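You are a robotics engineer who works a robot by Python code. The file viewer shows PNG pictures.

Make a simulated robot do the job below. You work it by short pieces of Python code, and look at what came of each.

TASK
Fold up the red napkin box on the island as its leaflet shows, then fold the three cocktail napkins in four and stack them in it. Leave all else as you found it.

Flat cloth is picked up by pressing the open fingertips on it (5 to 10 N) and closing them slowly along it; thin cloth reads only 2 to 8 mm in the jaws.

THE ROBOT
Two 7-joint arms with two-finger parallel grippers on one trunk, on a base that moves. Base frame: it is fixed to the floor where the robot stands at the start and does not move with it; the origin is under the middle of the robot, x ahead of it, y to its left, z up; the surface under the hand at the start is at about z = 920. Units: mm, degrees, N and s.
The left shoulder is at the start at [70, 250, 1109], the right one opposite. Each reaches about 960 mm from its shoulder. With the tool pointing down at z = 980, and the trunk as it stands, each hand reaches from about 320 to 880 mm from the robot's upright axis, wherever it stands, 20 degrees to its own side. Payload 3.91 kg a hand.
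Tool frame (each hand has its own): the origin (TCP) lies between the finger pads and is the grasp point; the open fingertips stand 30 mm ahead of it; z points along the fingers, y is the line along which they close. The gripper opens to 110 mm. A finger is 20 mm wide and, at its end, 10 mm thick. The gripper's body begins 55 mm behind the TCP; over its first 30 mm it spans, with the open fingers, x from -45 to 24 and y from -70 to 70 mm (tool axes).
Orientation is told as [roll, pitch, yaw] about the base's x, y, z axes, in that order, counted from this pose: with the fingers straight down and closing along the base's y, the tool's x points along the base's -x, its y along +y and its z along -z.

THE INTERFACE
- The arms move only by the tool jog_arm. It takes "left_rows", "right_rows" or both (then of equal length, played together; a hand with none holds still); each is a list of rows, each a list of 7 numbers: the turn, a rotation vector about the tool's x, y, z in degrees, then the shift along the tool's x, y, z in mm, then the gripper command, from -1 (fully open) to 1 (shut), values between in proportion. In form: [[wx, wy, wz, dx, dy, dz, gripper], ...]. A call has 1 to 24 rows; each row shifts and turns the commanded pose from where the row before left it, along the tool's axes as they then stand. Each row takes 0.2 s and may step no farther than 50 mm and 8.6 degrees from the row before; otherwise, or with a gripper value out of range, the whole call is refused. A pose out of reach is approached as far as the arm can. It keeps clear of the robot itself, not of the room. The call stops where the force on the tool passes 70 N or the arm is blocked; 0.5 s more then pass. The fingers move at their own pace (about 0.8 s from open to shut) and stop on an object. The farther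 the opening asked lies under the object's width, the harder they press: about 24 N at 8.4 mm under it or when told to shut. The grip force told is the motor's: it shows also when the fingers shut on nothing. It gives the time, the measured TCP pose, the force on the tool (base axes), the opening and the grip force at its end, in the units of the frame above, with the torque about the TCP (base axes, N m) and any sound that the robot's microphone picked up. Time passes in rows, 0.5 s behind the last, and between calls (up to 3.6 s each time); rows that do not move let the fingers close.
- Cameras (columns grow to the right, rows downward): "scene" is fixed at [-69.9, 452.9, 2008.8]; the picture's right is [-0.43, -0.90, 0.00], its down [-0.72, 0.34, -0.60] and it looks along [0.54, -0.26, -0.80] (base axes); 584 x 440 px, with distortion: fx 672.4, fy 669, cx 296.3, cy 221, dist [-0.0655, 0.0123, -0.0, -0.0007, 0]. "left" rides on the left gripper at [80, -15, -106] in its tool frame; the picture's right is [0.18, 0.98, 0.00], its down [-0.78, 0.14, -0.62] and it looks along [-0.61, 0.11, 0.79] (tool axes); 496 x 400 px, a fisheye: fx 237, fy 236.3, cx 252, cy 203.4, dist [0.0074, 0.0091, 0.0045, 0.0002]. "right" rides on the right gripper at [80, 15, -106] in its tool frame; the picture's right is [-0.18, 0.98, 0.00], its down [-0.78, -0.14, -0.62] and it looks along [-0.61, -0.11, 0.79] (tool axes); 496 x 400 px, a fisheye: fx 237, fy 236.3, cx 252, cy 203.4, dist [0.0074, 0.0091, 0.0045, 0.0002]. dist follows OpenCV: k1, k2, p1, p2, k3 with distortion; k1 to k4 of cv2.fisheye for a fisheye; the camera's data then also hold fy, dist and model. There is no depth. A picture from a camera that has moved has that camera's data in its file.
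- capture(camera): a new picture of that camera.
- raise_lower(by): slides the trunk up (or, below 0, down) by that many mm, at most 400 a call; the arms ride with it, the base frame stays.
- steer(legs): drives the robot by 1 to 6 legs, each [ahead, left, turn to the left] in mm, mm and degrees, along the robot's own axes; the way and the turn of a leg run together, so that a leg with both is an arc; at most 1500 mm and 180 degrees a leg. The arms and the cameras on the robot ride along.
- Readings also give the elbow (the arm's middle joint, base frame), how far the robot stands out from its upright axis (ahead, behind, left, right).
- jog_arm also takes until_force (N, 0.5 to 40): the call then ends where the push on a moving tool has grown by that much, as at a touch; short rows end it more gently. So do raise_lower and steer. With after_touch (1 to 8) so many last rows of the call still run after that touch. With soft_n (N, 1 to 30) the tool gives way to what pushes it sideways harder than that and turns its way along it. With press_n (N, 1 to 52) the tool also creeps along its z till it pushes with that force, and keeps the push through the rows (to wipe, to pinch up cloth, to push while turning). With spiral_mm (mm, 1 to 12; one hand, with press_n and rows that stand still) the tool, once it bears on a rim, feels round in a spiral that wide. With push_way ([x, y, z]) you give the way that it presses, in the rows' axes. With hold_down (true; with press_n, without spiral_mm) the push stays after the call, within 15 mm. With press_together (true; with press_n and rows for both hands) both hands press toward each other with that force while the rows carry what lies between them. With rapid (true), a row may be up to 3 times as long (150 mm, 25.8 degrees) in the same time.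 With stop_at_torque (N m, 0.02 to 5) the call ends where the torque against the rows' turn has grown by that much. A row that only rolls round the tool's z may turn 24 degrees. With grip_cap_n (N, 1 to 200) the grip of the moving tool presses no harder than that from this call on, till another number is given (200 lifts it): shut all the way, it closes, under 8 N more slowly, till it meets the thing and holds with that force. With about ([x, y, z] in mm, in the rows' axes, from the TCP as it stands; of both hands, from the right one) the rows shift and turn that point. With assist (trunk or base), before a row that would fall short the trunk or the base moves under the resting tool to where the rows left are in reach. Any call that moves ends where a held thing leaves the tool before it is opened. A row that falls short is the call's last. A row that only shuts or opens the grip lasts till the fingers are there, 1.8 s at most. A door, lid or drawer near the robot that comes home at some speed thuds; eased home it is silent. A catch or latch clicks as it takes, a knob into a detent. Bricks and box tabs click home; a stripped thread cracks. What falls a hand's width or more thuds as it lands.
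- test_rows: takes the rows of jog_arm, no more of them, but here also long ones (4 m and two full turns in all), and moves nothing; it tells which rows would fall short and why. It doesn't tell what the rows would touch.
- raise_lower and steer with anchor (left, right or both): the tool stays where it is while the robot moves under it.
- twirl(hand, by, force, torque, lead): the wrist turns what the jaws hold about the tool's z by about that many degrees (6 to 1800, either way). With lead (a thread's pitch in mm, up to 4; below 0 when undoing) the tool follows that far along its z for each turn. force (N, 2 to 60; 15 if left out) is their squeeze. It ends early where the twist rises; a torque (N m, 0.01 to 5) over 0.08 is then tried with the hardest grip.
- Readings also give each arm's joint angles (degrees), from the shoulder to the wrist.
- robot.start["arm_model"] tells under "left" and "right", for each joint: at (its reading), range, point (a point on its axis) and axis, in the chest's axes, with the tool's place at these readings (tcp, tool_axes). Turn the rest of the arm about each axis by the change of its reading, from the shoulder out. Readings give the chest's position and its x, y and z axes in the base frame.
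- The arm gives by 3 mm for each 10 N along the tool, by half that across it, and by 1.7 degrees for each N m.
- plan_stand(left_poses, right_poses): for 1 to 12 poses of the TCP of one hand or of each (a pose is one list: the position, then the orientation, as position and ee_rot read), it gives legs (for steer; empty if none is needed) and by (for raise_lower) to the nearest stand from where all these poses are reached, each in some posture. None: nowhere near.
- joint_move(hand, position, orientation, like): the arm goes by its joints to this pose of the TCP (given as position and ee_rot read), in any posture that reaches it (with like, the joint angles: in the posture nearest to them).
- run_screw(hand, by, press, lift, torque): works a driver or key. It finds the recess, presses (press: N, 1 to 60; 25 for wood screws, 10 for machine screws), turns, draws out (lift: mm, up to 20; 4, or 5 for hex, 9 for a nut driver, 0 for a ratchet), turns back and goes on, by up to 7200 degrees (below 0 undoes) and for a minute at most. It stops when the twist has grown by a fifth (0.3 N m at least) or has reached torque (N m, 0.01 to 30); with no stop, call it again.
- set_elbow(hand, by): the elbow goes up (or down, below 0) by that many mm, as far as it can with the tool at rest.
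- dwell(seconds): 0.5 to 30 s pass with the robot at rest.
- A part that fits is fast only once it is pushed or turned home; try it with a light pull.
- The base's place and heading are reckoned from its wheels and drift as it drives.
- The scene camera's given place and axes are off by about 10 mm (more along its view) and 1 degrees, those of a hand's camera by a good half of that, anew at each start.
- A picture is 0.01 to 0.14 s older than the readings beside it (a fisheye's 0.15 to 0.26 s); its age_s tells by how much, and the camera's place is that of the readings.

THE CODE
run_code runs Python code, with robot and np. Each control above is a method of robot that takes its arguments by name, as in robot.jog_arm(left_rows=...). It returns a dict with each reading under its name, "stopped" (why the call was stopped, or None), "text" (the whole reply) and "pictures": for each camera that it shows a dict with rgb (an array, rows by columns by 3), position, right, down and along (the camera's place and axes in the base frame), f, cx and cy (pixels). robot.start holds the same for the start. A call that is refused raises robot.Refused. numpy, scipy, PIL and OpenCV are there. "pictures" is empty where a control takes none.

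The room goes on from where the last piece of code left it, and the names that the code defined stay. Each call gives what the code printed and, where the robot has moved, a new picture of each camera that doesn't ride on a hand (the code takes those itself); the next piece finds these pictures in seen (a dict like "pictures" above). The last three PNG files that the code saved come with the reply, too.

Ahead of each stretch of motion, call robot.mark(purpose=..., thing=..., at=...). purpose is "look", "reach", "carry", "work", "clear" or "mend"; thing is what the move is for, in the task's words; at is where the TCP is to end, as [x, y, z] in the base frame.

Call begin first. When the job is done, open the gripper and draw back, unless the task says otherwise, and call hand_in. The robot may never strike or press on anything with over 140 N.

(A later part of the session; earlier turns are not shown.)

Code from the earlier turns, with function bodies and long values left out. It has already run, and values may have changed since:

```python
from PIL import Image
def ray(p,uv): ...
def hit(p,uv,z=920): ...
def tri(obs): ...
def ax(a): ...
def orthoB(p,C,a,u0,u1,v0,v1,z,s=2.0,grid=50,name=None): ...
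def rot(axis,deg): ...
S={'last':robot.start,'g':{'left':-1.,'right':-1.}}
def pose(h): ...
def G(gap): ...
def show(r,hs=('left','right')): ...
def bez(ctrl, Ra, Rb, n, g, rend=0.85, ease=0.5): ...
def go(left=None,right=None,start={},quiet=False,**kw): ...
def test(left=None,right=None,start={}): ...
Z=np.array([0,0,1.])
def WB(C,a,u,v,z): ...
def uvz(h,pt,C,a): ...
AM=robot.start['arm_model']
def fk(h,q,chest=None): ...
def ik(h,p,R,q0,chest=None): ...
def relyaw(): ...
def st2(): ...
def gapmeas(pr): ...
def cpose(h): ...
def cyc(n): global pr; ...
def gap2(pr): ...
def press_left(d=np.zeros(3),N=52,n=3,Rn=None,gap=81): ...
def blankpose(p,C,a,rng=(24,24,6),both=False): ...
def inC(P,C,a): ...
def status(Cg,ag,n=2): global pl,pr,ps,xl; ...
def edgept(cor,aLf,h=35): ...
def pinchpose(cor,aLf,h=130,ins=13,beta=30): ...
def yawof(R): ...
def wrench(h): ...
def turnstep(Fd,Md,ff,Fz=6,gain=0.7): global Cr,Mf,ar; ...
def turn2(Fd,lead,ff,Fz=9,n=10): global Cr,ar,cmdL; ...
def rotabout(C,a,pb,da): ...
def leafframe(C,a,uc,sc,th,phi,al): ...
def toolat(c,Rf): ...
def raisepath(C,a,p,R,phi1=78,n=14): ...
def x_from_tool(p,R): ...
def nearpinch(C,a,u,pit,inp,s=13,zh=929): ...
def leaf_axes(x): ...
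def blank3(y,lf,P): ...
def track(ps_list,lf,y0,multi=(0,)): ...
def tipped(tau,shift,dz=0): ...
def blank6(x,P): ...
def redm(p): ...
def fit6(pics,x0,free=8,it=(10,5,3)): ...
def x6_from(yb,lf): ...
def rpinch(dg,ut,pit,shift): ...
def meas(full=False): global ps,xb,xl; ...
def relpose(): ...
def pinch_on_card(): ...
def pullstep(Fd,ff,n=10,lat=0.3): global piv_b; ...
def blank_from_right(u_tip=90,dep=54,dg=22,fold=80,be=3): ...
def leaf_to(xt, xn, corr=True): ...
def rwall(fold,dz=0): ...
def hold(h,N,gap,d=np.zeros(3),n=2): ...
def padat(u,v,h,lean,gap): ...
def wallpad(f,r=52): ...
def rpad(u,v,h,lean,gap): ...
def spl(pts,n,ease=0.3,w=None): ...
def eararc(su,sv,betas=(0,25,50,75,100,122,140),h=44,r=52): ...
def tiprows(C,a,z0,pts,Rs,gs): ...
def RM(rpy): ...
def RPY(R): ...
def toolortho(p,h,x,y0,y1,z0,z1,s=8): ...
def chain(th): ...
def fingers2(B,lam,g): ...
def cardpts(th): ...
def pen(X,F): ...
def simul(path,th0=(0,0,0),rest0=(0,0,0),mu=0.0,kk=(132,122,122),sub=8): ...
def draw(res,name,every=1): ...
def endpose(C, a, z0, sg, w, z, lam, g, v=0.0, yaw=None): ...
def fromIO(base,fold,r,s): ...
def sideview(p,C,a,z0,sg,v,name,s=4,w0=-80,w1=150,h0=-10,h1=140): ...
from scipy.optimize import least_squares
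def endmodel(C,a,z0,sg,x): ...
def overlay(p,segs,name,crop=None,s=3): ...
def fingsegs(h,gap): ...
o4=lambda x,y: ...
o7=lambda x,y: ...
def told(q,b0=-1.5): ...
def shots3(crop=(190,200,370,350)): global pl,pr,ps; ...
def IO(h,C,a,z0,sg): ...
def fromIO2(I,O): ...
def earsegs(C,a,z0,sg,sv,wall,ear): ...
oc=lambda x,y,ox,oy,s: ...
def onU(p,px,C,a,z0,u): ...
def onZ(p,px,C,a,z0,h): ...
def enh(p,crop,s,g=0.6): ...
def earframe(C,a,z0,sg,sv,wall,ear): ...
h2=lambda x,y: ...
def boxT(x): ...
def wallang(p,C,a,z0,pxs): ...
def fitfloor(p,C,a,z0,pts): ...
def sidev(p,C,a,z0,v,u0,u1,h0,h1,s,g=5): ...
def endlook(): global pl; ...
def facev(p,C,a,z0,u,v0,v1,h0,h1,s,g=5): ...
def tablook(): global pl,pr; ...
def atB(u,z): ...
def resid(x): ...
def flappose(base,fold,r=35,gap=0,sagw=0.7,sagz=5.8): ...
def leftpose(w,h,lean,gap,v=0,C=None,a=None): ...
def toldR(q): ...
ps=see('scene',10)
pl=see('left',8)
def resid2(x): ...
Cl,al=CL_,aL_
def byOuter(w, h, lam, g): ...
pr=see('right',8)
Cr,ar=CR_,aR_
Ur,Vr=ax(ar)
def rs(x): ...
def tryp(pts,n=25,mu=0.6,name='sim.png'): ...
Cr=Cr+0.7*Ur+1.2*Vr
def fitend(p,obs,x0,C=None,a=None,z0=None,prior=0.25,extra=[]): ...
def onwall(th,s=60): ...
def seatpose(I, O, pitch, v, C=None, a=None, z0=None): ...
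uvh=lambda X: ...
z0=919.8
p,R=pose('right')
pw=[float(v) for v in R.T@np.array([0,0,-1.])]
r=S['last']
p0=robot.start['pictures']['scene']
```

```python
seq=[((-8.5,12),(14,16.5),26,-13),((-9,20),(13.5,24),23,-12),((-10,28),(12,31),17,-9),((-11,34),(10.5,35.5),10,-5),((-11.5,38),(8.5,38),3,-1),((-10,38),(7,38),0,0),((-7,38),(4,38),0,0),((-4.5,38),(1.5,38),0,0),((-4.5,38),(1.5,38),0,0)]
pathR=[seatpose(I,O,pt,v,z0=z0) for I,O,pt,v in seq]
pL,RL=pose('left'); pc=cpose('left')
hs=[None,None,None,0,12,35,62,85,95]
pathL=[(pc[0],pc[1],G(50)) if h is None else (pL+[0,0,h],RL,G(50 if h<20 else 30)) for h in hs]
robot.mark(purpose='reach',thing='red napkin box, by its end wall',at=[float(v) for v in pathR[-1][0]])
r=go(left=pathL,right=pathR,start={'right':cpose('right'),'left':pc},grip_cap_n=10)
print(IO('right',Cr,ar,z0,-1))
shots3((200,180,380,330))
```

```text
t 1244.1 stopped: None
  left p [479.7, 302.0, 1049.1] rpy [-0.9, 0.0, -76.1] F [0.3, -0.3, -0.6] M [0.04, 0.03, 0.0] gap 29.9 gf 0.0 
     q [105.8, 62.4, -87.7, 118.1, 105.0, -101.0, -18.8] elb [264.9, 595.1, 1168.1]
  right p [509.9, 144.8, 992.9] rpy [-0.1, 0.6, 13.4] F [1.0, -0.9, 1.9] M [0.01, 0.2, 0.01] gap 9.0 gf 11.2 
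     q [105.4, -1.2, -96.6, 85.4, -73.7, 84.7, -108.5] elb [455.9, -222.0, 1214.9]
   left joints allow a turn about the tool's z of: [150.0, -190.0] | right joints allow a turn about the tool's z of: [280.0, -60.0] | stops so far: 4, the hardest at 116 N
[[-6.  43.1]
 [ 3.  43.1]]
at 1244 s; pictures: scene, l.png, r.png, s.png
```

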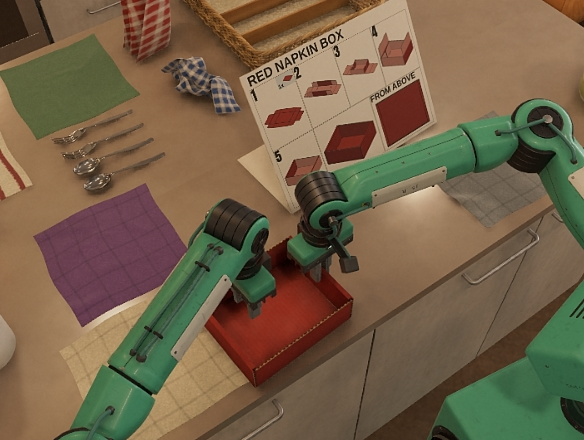

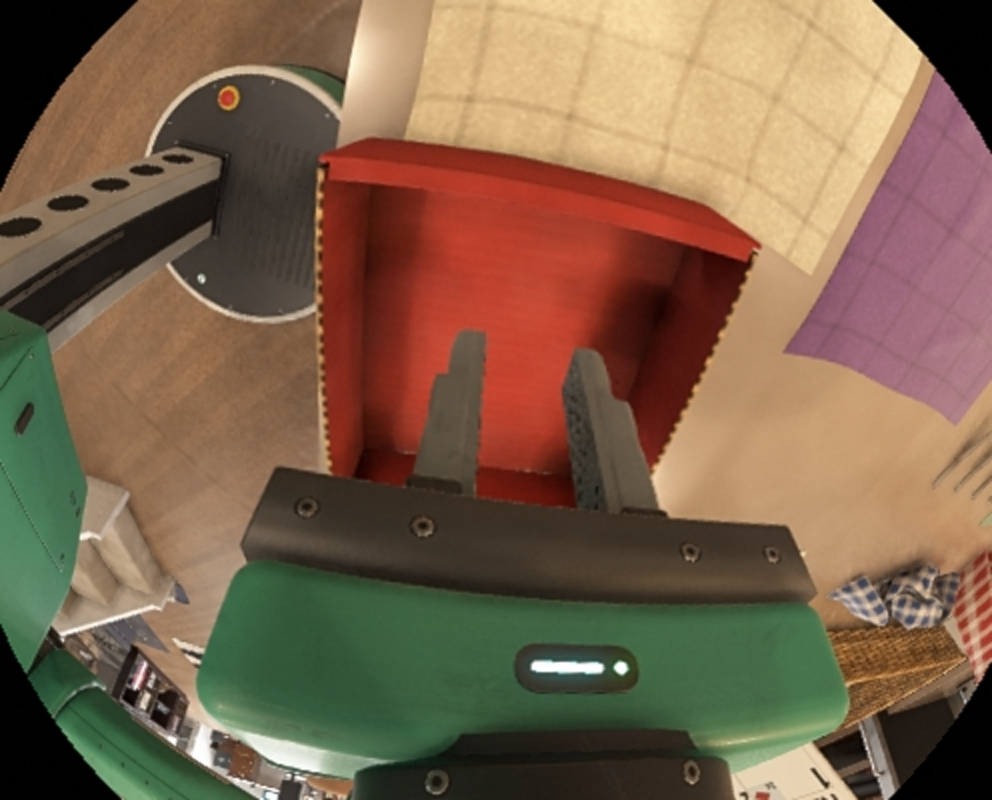

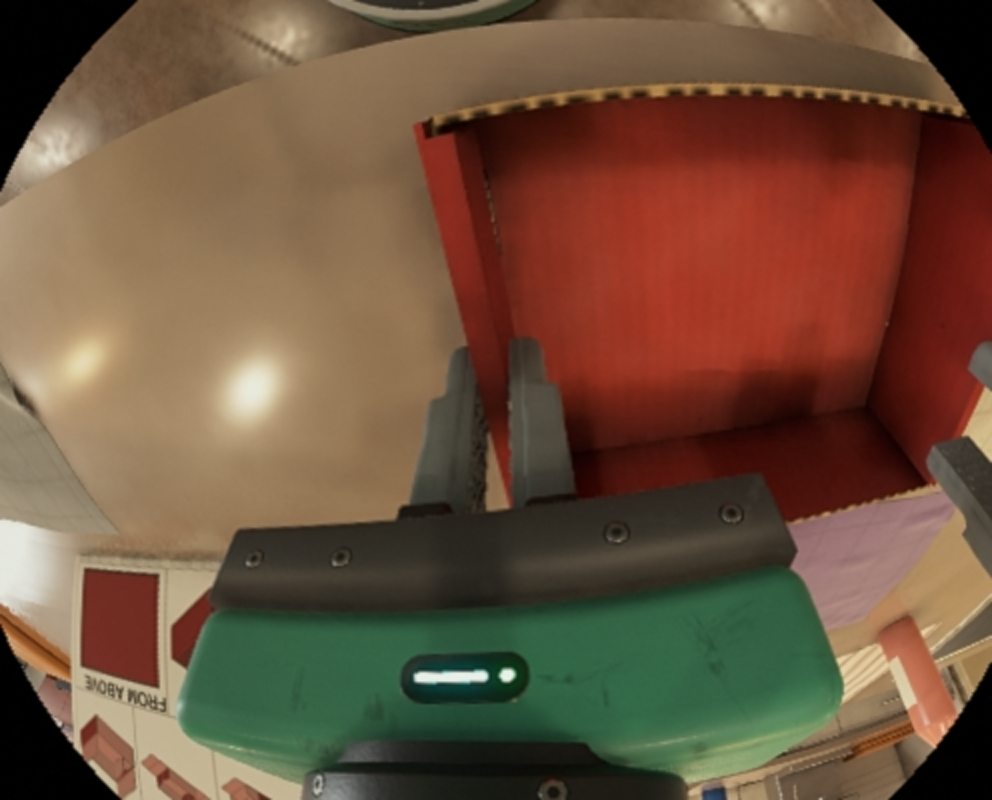

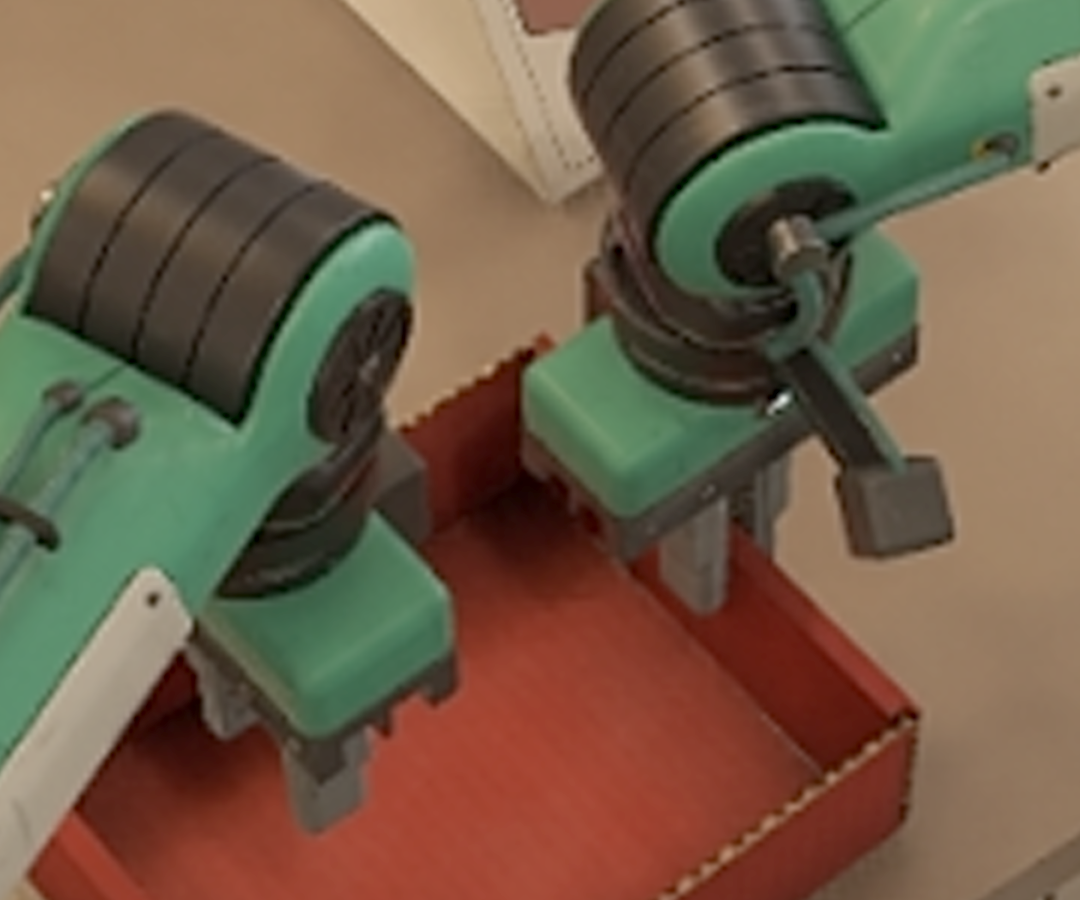

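```python
pR,RR=pose('right'); pL,RL=pose('left')
Cn=Cr-160*Ur+6*Vr; dyaw=-3.0
pathR=[]
for t in np.arange(1,11)/10:
    s=3*t*t-2*t**3; Q=rot(Z,dyaw*s); C_=Cr+(Cn-Cr)*s; d=pR-np.array([Cr[0],Cr[1],pR[2]])
    pathR.append((np.array([C_[0],C_[1],pR[2]-0.7])+Q@d,Q@RR,G(6)))
pe,Re,_=pathR[-1]
robot.mark(purpose='carry',thing='red napkin box',at=[float(v) for v in pe])
pathL=bez([pL,pL+[-10,-40,8],[455,215,1050]],RL,RM([0,0,-20]),10,G(30),rend=1.0)
test(left=pathL,right=pathR)
r=go(left=pathL,right=pathR)
hovR=np.array([605,20,1050.]); hovL=np.array([445,140,1050.])
pathR=[(pe,Re,G(20)),(pe+[0,0,4],Re,G(28))]+bez([pe+[0,0,4],pe+[0,0,60],pe+[20,5,62],hovR],Re,RM([0,0,0]),8,G(28),rend=1.0)
pathL=bez([pathL[-1][0],hovL],pathL[-1][1],RM([0,0,0]),10,G(28),rend=1.0)
# turn the right hand only once it is above the wall
pathR=[(p,Re if p[2]<1022 else R,g) for p,R,g in pathR]
robot.mark(purpose='clear',thing='red napkin box',at=[float(v) for v in hovR])
test(left=pathL,right=pathR)
r=go(left=pathL,right=pathR,grip_cap_n=200)
shots3((240,140,420,290))
orthoB(ps,Cr,ar,-850,560,-200,560,918,1.0,50,'s.png')
```

```text
every row is in reach
t 1246.6 stopped: None
  left p [454.6, 215.2, 1049.1] rpy [0.3, 0.2, -19.9] F [0.4, -0.3, -0.6] M [0.05, 0.05, 0.0] gap 29.9 gf 0.1 
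     q [109.3, 52.5, -90.6, 123.0, 107.7, -96.2, 51.4] elb [315.1, 555.1, 1197.0]
  right p [546.6, -11.7, 992.9] rpy [0.1, 0.6, 10.4] F [0.9, 0.4, 2.7] M [-0.04, 0.04, -0.06] gap 9.0 gf 11.1 
     q [106.5, 19.7, -99.4, 98.1, -74.8, 84.3, -114.0] elb [438.0, -365.9, 1217.0]
   left joints allow a turn about the tool's z of: [220.0, -120.0] | right joints allow a turn about the tool's z of: [310.0, -60.0] | stops so far: 4, the hardest at 116 N
every row is in reach
t 1249.6 stopped: None
  left p [445.3, 139.9, 1049.9] rpy [0.1, 0.0, -0.3] F [0.4, -0.3, -0.6] M [0.04, 0.05, 0.01] gap 26.9 gf 0.0 
     q [110.8, 41.5, -91.8, 122.2, 109.4, -92.0, 80.5] elb [362.9, 500.1, 1223.1]
  right p [604.1, 19.5, 1049.5] rpy [-0.3, -0.1, -0.2] F [0.7, -0.1, 0.2] M [0.03, 0.1, -0.02] gap 28.0 gf 0.0 
     q [108.9, 12.5, -97.3, 82.1, -71.7, 89.8, -111.5] elb [444.0, -317.0, 1238.0]
   left joints allow a turn about the tool's z of: [250.0, -120.0] | right joints allow a turn about the tool's z of: [310.0, -60.0] | stops so far: 4, the hardest at 116 N
at 1250 s; pictures: scene, l.png, r.png, s.png
```

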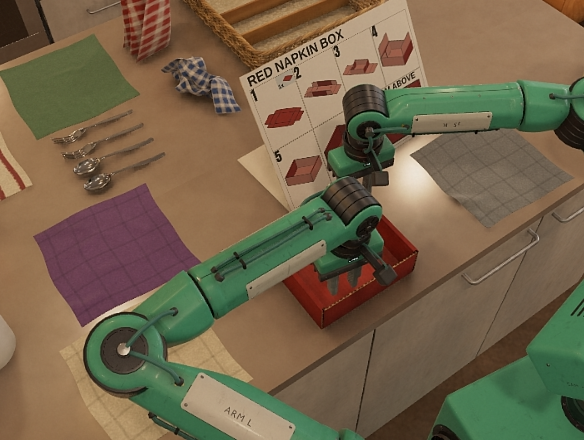

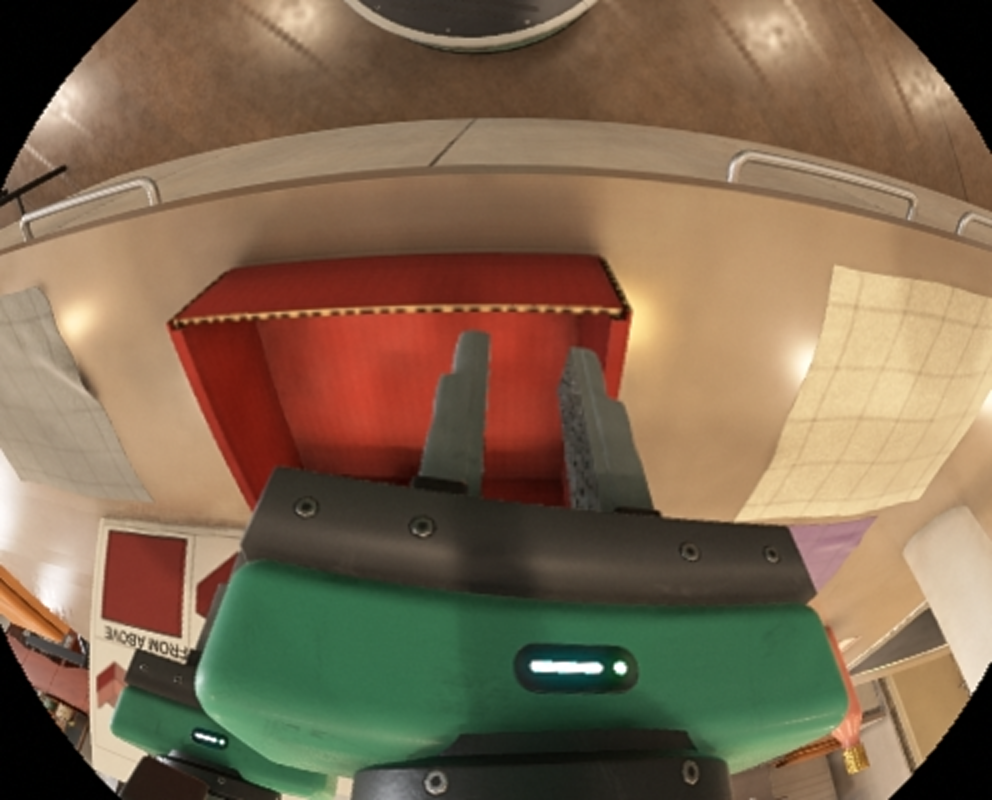

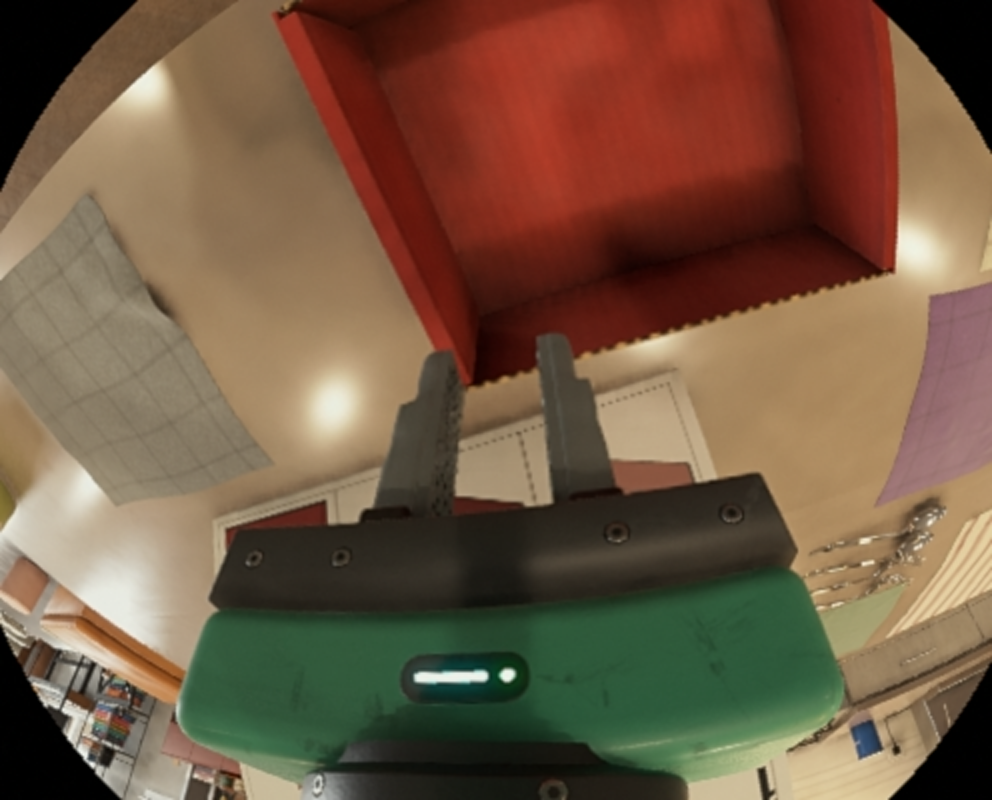

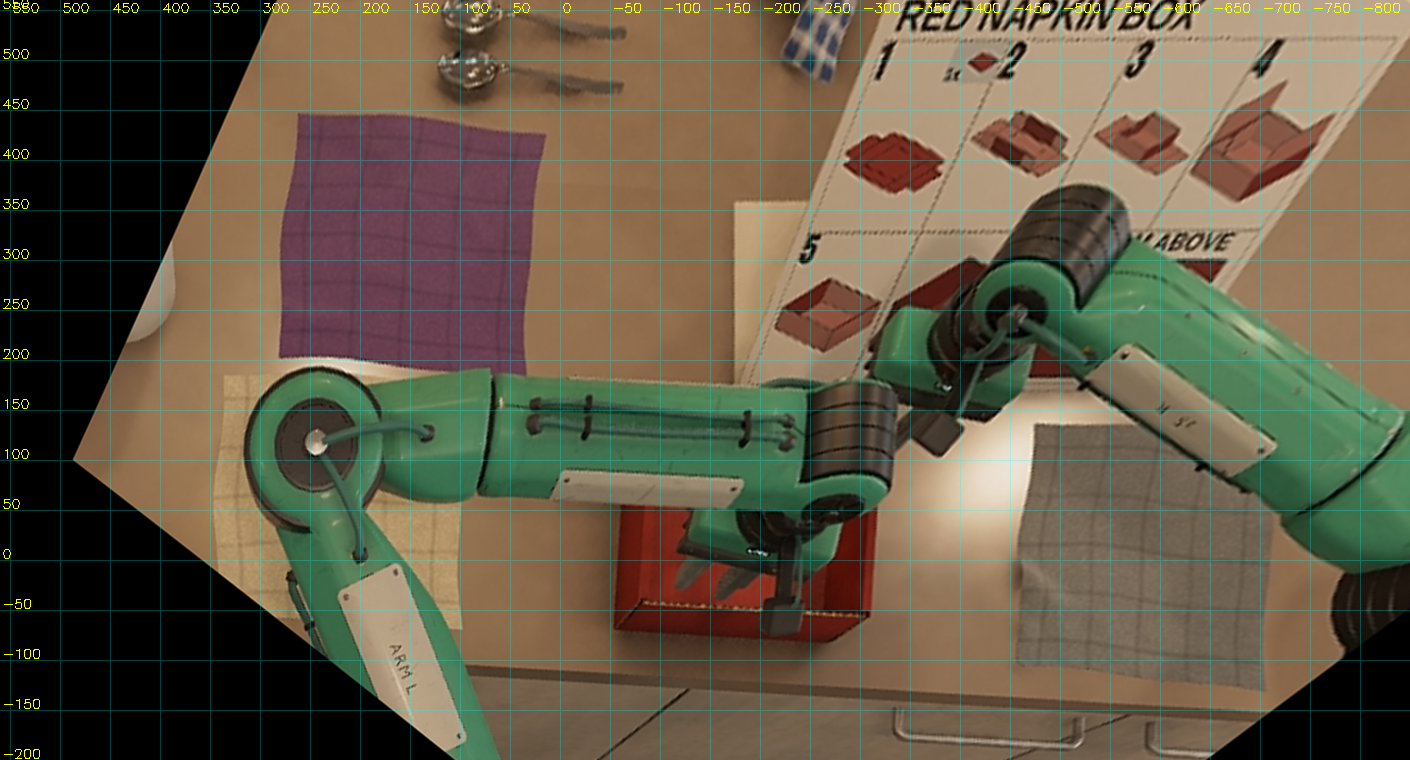

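```python
Cf=np.array([0.,0,0])
a_=orthoB(pl,Cf,9.8,-1400,1200,-500,600,0,0.5,200)
b_=enh(pl,(0,0,496,140),2.62,0.8)
Image.fromarray(np.vstack([a_[:,:1299],b_[:,:1299]])).save('o.png')
def corners(p,pxs,z=918): return np.array([np.ravel(hit(p,q,z)) for q in pxs])
G4=np.array([WB(Cr,ar,u,v,918) for u,v in [(-474,136),(-724,115),(-705,-130),(-456,-105)]]); print(np.round(G4),G4.mean(0))
for d in (G4[0]-G4[3],G4[1]-G4[2]): print(np.degrees(np.arctan2(d[1],d[0])),np.linalg.norm(d))
for d in (G4[0]-G4[1],G4[3]-G4[2]): print(np.degrees(np.arctan2(d[1],d[0]))-90,np.linalg.norm(d))
print(S['last']['stands out'],S['last']['robot x, y, heading'])
```

```text
[[ 726. -183.  918.]
 [ 763. -431.  918.]
 [ 520. -468.  918.]
 [ 487. -220.  918.]] [ 623.99 -325.48  918.  ]
8.892826691345478 241.6712643240815
8.729778202628182 245.73563030216033
8.362675358855611 250.88044961694396
7.430873950357537 250.25187311986298
[660.0, 290.0, 570.0, 390.0] [3.3, 1.4, 0.2]
at 1250 s; pictures: o.png
```

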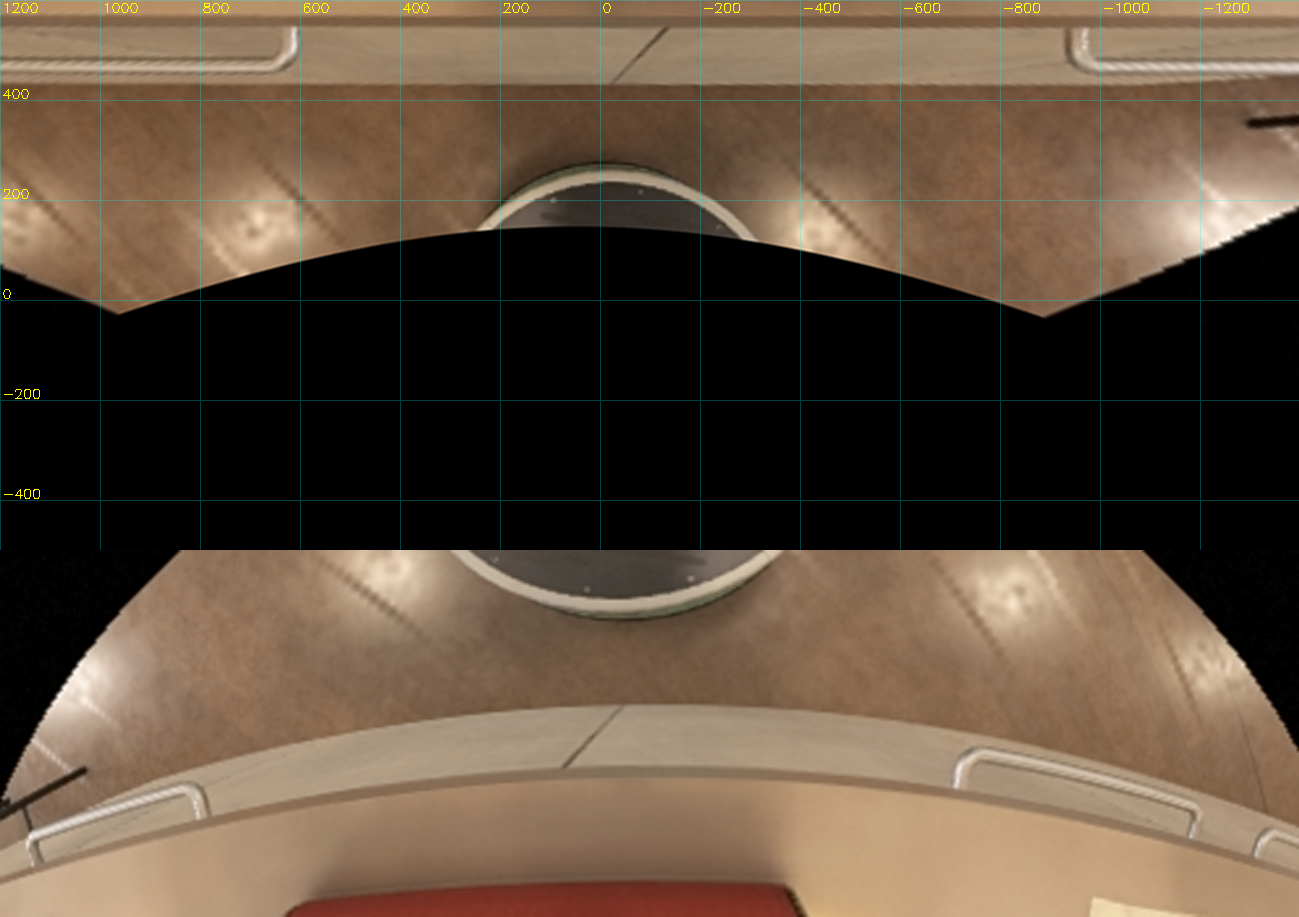

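```python
def chest_at(x,y,hd,z=1111.0): return (np.array([x-3,y,z]),rot(Z,hd))
def tp(tip,R,g): return (np.asarray(tip,float)-30*R[:,2],R,G(g))
def leanR(R0,d,ang): 
    d=np.array([d[0],d[1],0.]); d/=np.linalg.norm(d); return rot(np.cross(Z,d),ang)@R0
def checkik(h,poses,chest,q0=None):
    q=np.array(S['last'][h+'_joint angles']) if q0 is None else q0
    for p,R,g in poses:
        q,e=ik(h,p,R,q,chest); J=fk(h,q,chest)[2]; print(h,np.round(q),'err',round(e,1),'elb',np.round(J[3]),'wr',np.round(J[5]))
    return q
an=8.3; Cg=np.array([624.,-325,0]); Un,Vn=ax(an); ch=chest_at(85,-429,an)
W_=lambda u,v,h: WB(Cg,an,u,v,918+h)
R0=RM([0,0,an])
checkik('left',[tp(W_(104,-107,0),R0,28),tp(W_(0,-107,75),leanR(R0,-Un,12),0),tp(W_(-85,-107,8),leanR(R0,-Un,25),0)],ch)
checkik('right',[tp(W_(104,107,0),R0,28),tp(W_(0,107,75),leanR(R0,-Un,12),0),tp(W_(-85,107,8),leanR(R0,-Un,25),0)],ch)
RLs=leanR(RM([0,0,an-90]),Un,12); RRs=leanR(RM([0,0,an+90]),-Un,12)
checkik('left',[tp(W_(-20,100,0),RLs,28),tp(W_(-20,-85,8),leanR(RLs,-Vn,25),0)],ch)
checkik('right',[tp(W_(-106,100,0),RRs,28),tp(W_(-106,-85,8),leanR(RRs,-Vn,25),0)],ch)
```

```text
left [101.  40. -99. 124.  97. -84.  83.] err 0.0 elb [ 386.  112. 1174.] wr [ 503. -237. 1138.]
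left [110.  17. -96. 110. 108. -96.  91.] err 0.0 elb [ 459.  -23. 1242.] wr [ 525. -386. 1208.]
left [ 105.   -3. -103.   95.  107. -100.   94.] err 0.0 elb [ 499. -159. 1213.] wr [ 544. -516. 1125.]
right [  98.   -7. -101.   54.  -76.   85. -120.] err 0.0 elb [ 560. -542. 1165.] wr [ 715. -207. 1138.]
right [ 102.   14.  -95.   73.  -72.   82. -121.] err 0.0 elb [ 575. -688. 1192.] wr [ 737. -355. 1208.]
right [  93.   31.  -92.   84.  -72.   70. -130.] err 0.0 elb [ 561. -801. 1128.] wr [ 756. -486. 1125.]
left [ 93.  19. -91.  79.  99. -80. -30.] err 0.0 elb [ 475.   -6. 1132.] wr [ 719. -285. 1133.]
left [ 91.  28. -90. 129.  65. -83.  11.] err 0.0 elb [ 447.   46. 1122.] wr [ 446. -325. 1121.]
right [ 125.   17. -139.  109.  -90.   32. -172.] err 139.3 elb [ 521. -728. 1319.] wr [ 618. -458. 1084.]
right [ 135.   25. -136.  135. -109.   40. -159.] err 0.0 elb [ 475. -782. 1361.] wr [ 472. -501. 1121.]
at 1250 s; pictures: none, as the robot has not moved
```

```python
R9=RM([0,0,an-90])
ql=checkik('left',[tp(W_(107,102,0),R9,28),tp(W_(107,-85,8),leanR(R9,-Vn,25),0)],ch)
qr=checkik('right',[tp(W_(107-214,102,0),RM([0,0,an-45]),28),tp(W_(-107,102,0),R9,28),tp(W_(-107,-85,8),leanR(R9,-Vn,25),0)],ch)
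RN=leanR(RM([0,0,an]),-Vn,8); RF=leanR(RM([0,0,an-180]),Vn,8)
checkik('left',[tp(W_(104,-107,0),RN,28),tp(W_(-85,-107,8),leanR(RN,-Un,25),0)],ch,ql)
checkik('right',[tp(W_(104,-16,0),RF,28),tp(W_(-85,-16,8),leanR(RF,-Un,25),0)],ch,qr)
robot.mark(purpose='reach',thing='gray cocktail napkin',at=[715.,-205.,1050.])
r=robot.steer(legs=[[51,-435,8.1]]); S['last']=r; show(r); print(r['robot x, y, heading'],r['chest position'],r['stands out'])
shots3((390,90,584,250))
```

```text
left [ 97.  29. -97.  84.  97. -87. -35.] err 0.0 elb [ 441.   50. 1154.] wr [ 710. -204. 1138.]
left [ 96.  42. -94. 136.  69. -88.   4.] err 0.0 elb [ 381.  121. 1147.] wr [ 433. -245. 1125.]
right [ 103.   21. -106.   81.  -76.   81.  -78.] err 0.0 elb [ 569. -741. 1190.] wr [ 740. -416. 1138.]
right [ 105.   21. -109.   81.  -74.   79.  -34.] err 0.0 elb [ 567. -737. 1204.] wr [ 740. -416. 1138.]
right [ 108.   31. -106.  132. -107.   80.   13.] err 0.0 elb [ 544. -806. 1217.] wr [ 463. -457. 1125.]
left [ 93.  41. -89. 129.  86. -90.  88.] err 0.0 elb [ 386.  118. 1131.] wr [ 473. -242. 1136.]
left [  98.   -2.  -96.   99.   94. -109.   98.] err 0.0 elb [ 508. -152. 1166.] wr [ 513. -520. 1123.]
right [ 98.  -1. -97.  77. -73.  87.  76.] err 0.0 elb [ 572. -586. 1165.] wr [ 623. -220. 1136.]
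right [ 91.  38. -89. 103. -71.  72.  61.] err 0.0 elb [ 541. -848. 1116.] wr [ 664. -498. 1123.]
t 1252.7 stopped: None
  left p [508.2, -246.1, 1049.7] rpy [0.2, 0.0, 7.0] F [0.4, -0.3, -0.6] M [0.03, 0.05, 0.0] gap 26.9 gf 0.1 
     q [110.8, 41.5, -91.8, 122.2, 109.3, -92.0, 80.5] elb [380.2, 101.2, 1222.9]
  right p [680.8, -344.5, 1049.3] rpy [-0.2, 0.0, 7.1] F [0.7, 0.0, 0.3] M [0.01, 0.09, -0.02] gap 28.0 gf 0.1 
     q [108.9, 12.5, -97.3, 82.0, -71.7, 89.8, -111.5] elb [565.2, -698.8, 1237.8]
   stops so far: 4, the hardest at 116 N
[85.9, -444.2, 7.4] [88.5, -439.9, 1112.5] [660.0, 290.0, 570.0, 390.0]
at 1253 s; pictures: scene, l.png, r.png, s.png
```

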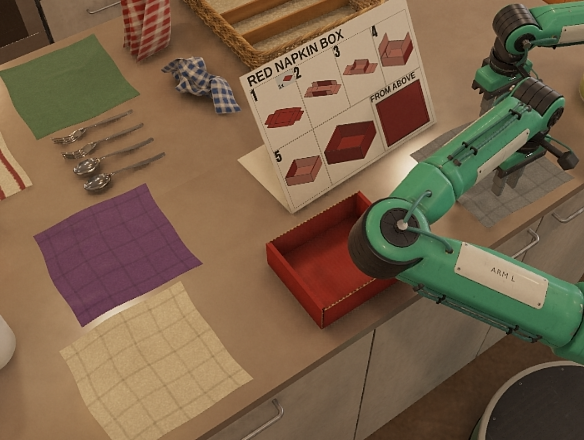

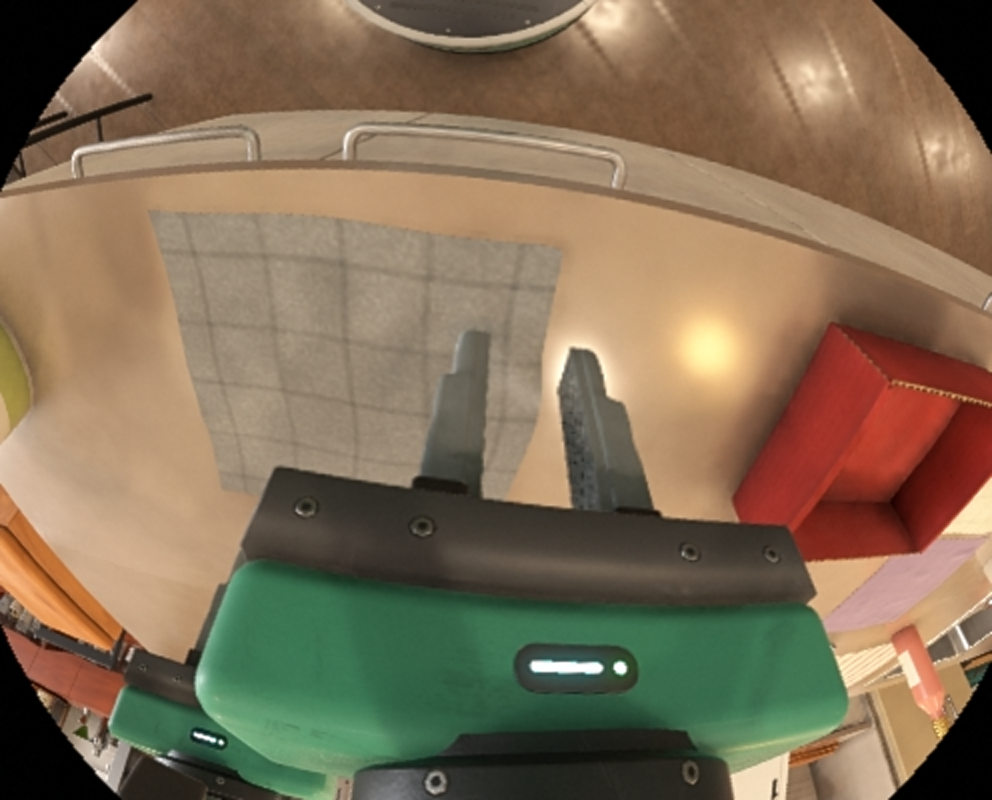

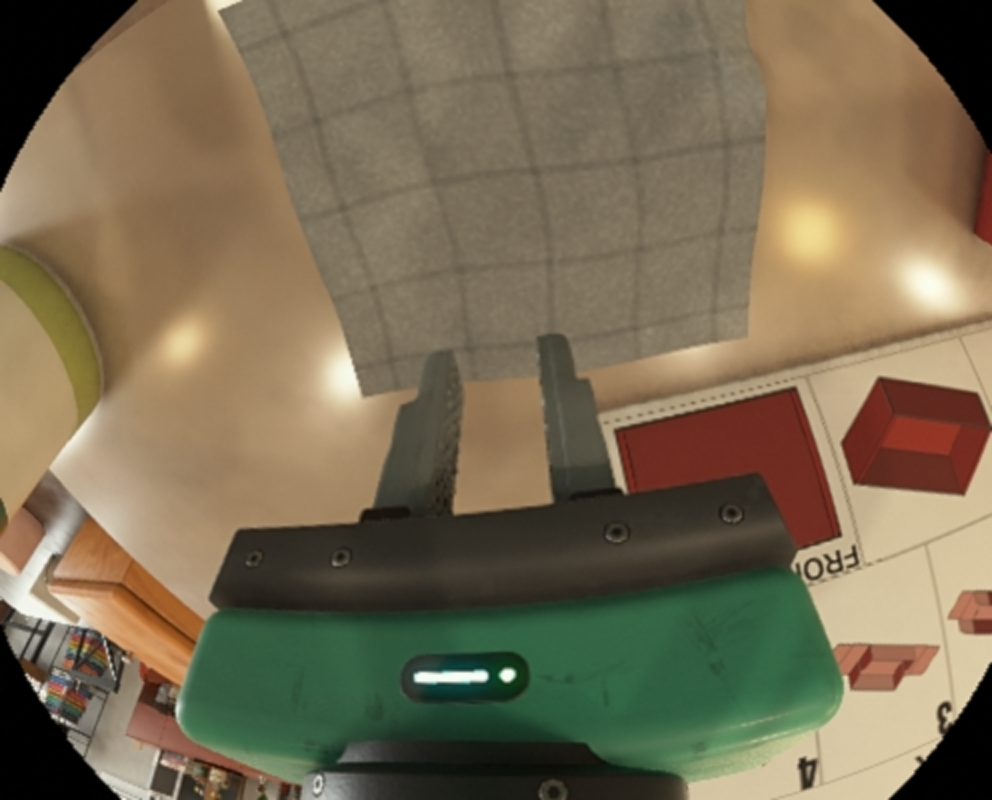

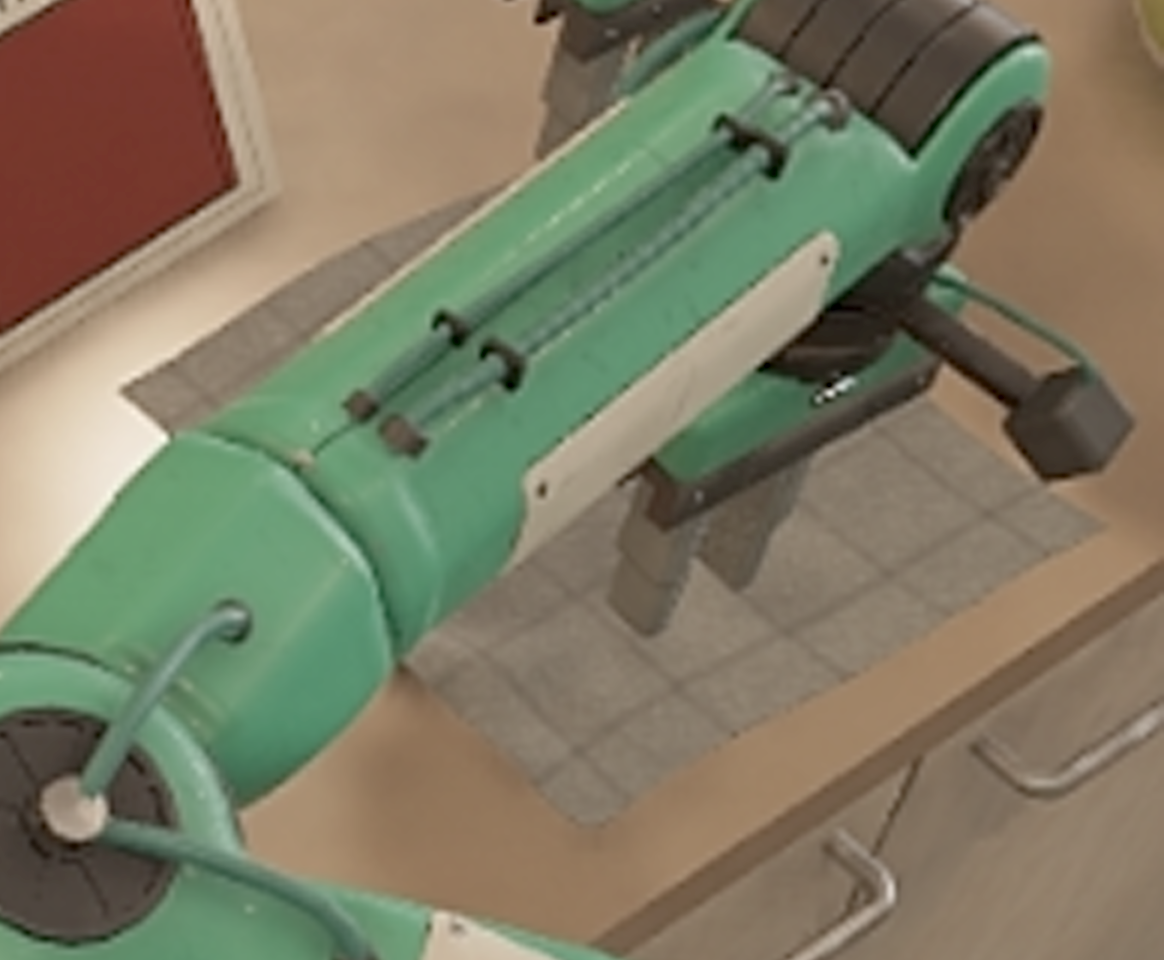

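```python
a_=orthoB(pl,Cg,an,-200,200,-170,200,918,1.7,50); b_=orthoB(pr,Cg,an,-200,200,-170,200,919.4,1.7,50)
Image.fromarray(np.hstack([a_,b_])).save('o.png')
Image.fromarray(enh(ps,(360,60,450,160),8,0.8)).save('o2.png')
nuv=lambda X,C=None,a=None:np.array([(np.ravel(X)[:2]-(Cg if C is None else C)[:2])@ax(an if a is None else a)[0][:2],(np.ravel(X)[:2]-(Cg if C is None else C)[:2])@ax(an if a is None else a)[1][:2],np.ravel(X)[2]-918])
for q in [(747,335),(363,397),(219,11),(600,411),(990,320),(103,380),(60,280)]: print(q,np.round(nuv(hit(pr,h2(*q),919.4))))
for q in [(564,249),(149,210),(222,489),(35,390)]: print(q,np.round(nuv(hit(pl,h2(*q),918))))
```

```text
(747, 335) [115. 121.   1.]
(363, 397) [-134.  122.    1.]
(219, 11) [-136. -124.    1.]
(600, 411) [ 16. 163.   1.]
(990, 320) [359. 134.   1.]
(103, 380) [-356.   60.    1.]
(60, 280) [-338.  -27.    1.]
(564, 249) [ 117. -115.    0.]
(149, 210) [-133. -119.    0.]
(222, 489) [-130.  127.    0.]
(35, 390) [-334.   46.    0.]
at 1253 s; pictures: o.png, o2.png
```

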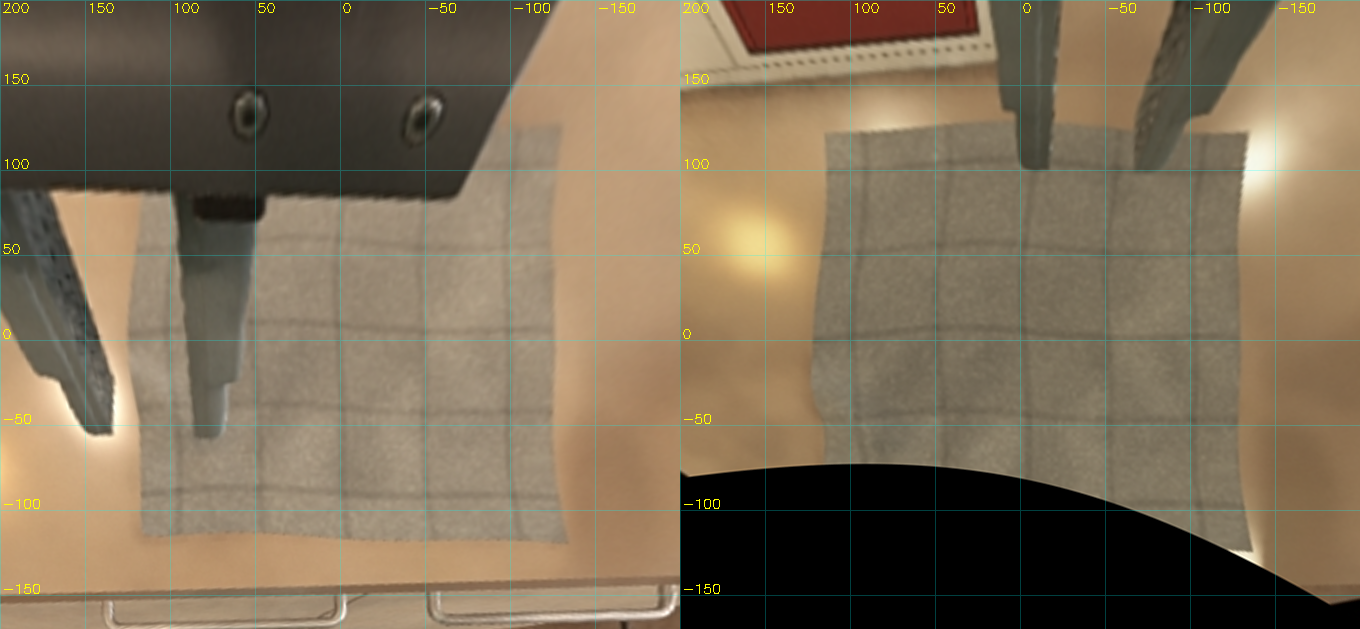

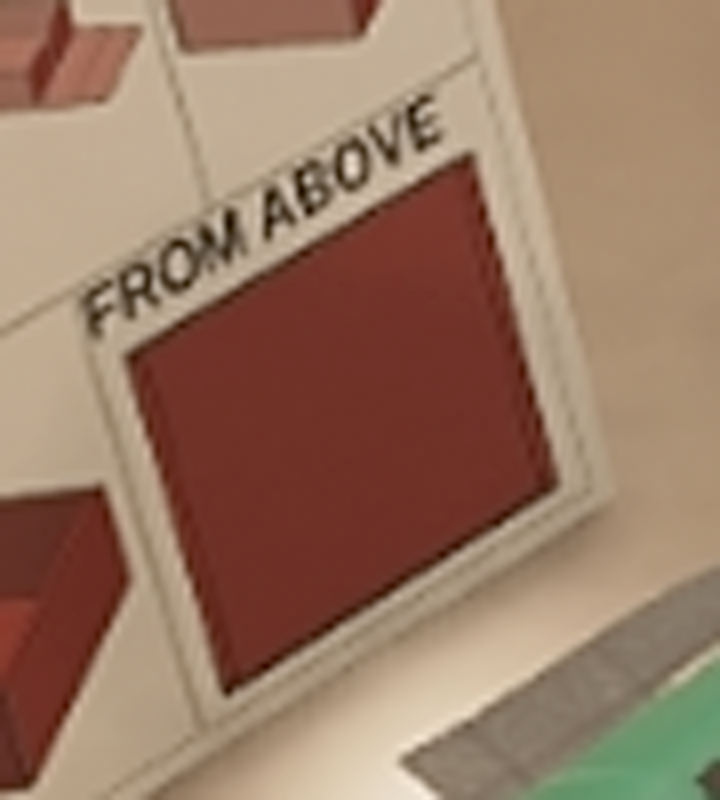

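```python
A1=tri([(ps,oc(126,355,360,60,8)),(pr,h2(841,538))]); A0=tri([(ps,oc(225,696,360,60,8)),(pr,h2(797,388))]); A2=tri([(ps,oc(558,487,360,60,8)),(pr,h2(616,430))])
print(np.round(nuv(A0),1),np.round(nuv(A1),1),np.round(nuv(A2),1))
d=nuv(A1)-nuv(A0); print('lean',np.degrees(np.arctan2(d[1],d[2])))
print(pr['position'],pl['position'])
Image.fromarray(enh(pr,(0,90,130,300),5,0.8)).save('o.png')
```

```text
[155.4 162.1   9.1] [159.2 213.7  98.8] [ 25.1 174.8   7.1]
lean 29.926228969795414
[ 591.21 -337.3  1160.24] [ 424.25 -277.54 1160.47]
at 1253 s; pictures: o.png
```

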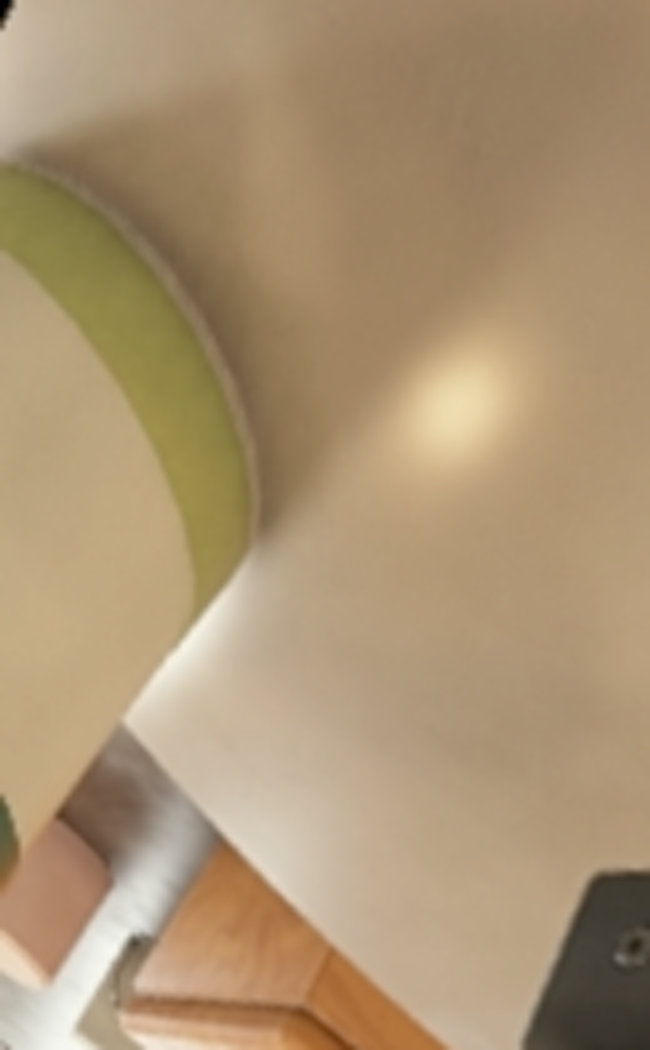

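```python
pts=np.array([nuv(hit(pr,oc(x,y,0,90,5),919.4))[:2] for x,y in [(10,157),(80,185),(160,262),(220,360),(250,440),(259,510)]]); print(np.round(pts))
s=least_squares(lambda x:np.hypot(*(pts-x[:2]).T)-x[2],[-420,30,80]); print(s.x,s.fun)
cj=WB(Cg,an,s.x[0],s.x[1],0); rj=s.x[2]
for q in [(125,720),(18,850),(0,795),(195,590)]:
    d=np.ravel(ray(pr,oc(*q,0,90,5))); o=pr['position']; t=((cj-o)[:2]@d[:2])/(d[:2]@d[:2]); X=o+t*d; dist=np.linalg.norm((X-cj)[:2])
    t2=t-np.sqrt(max(rj**2-dist**2,0))/np.linalg.norm(d[:2]); print(q,round(dist),np.round(nuv(o+t2*d)))
Image.fromarray(np.hstack([enh(pr,(0,90,130,320),4,0.8),enh(pl,(0,90,130,320),4,0.8),enh(ps,(454,0,584,230),4,0.8)])).save('o.png')
```

```text
[[-384.  -77.]
 [-356.  -56.]
 [-337.  -23.]
 [-334.   12.]
 [-342.   40.]
 [-359.   63.]]
[-419.88    2.14   86.71] [ 0.12 -0.18 -0.    0.01  0.19 -0.14]
(125, 720) 89 [-393.   87.   72.]
(18, 850) 87 [-394.   85.  128.]
(0, 795) 73 [-355.   60.  133.]
(195, 590) 78 [-362.   67.   38.]
at 1253 s; pictures: o.png
```

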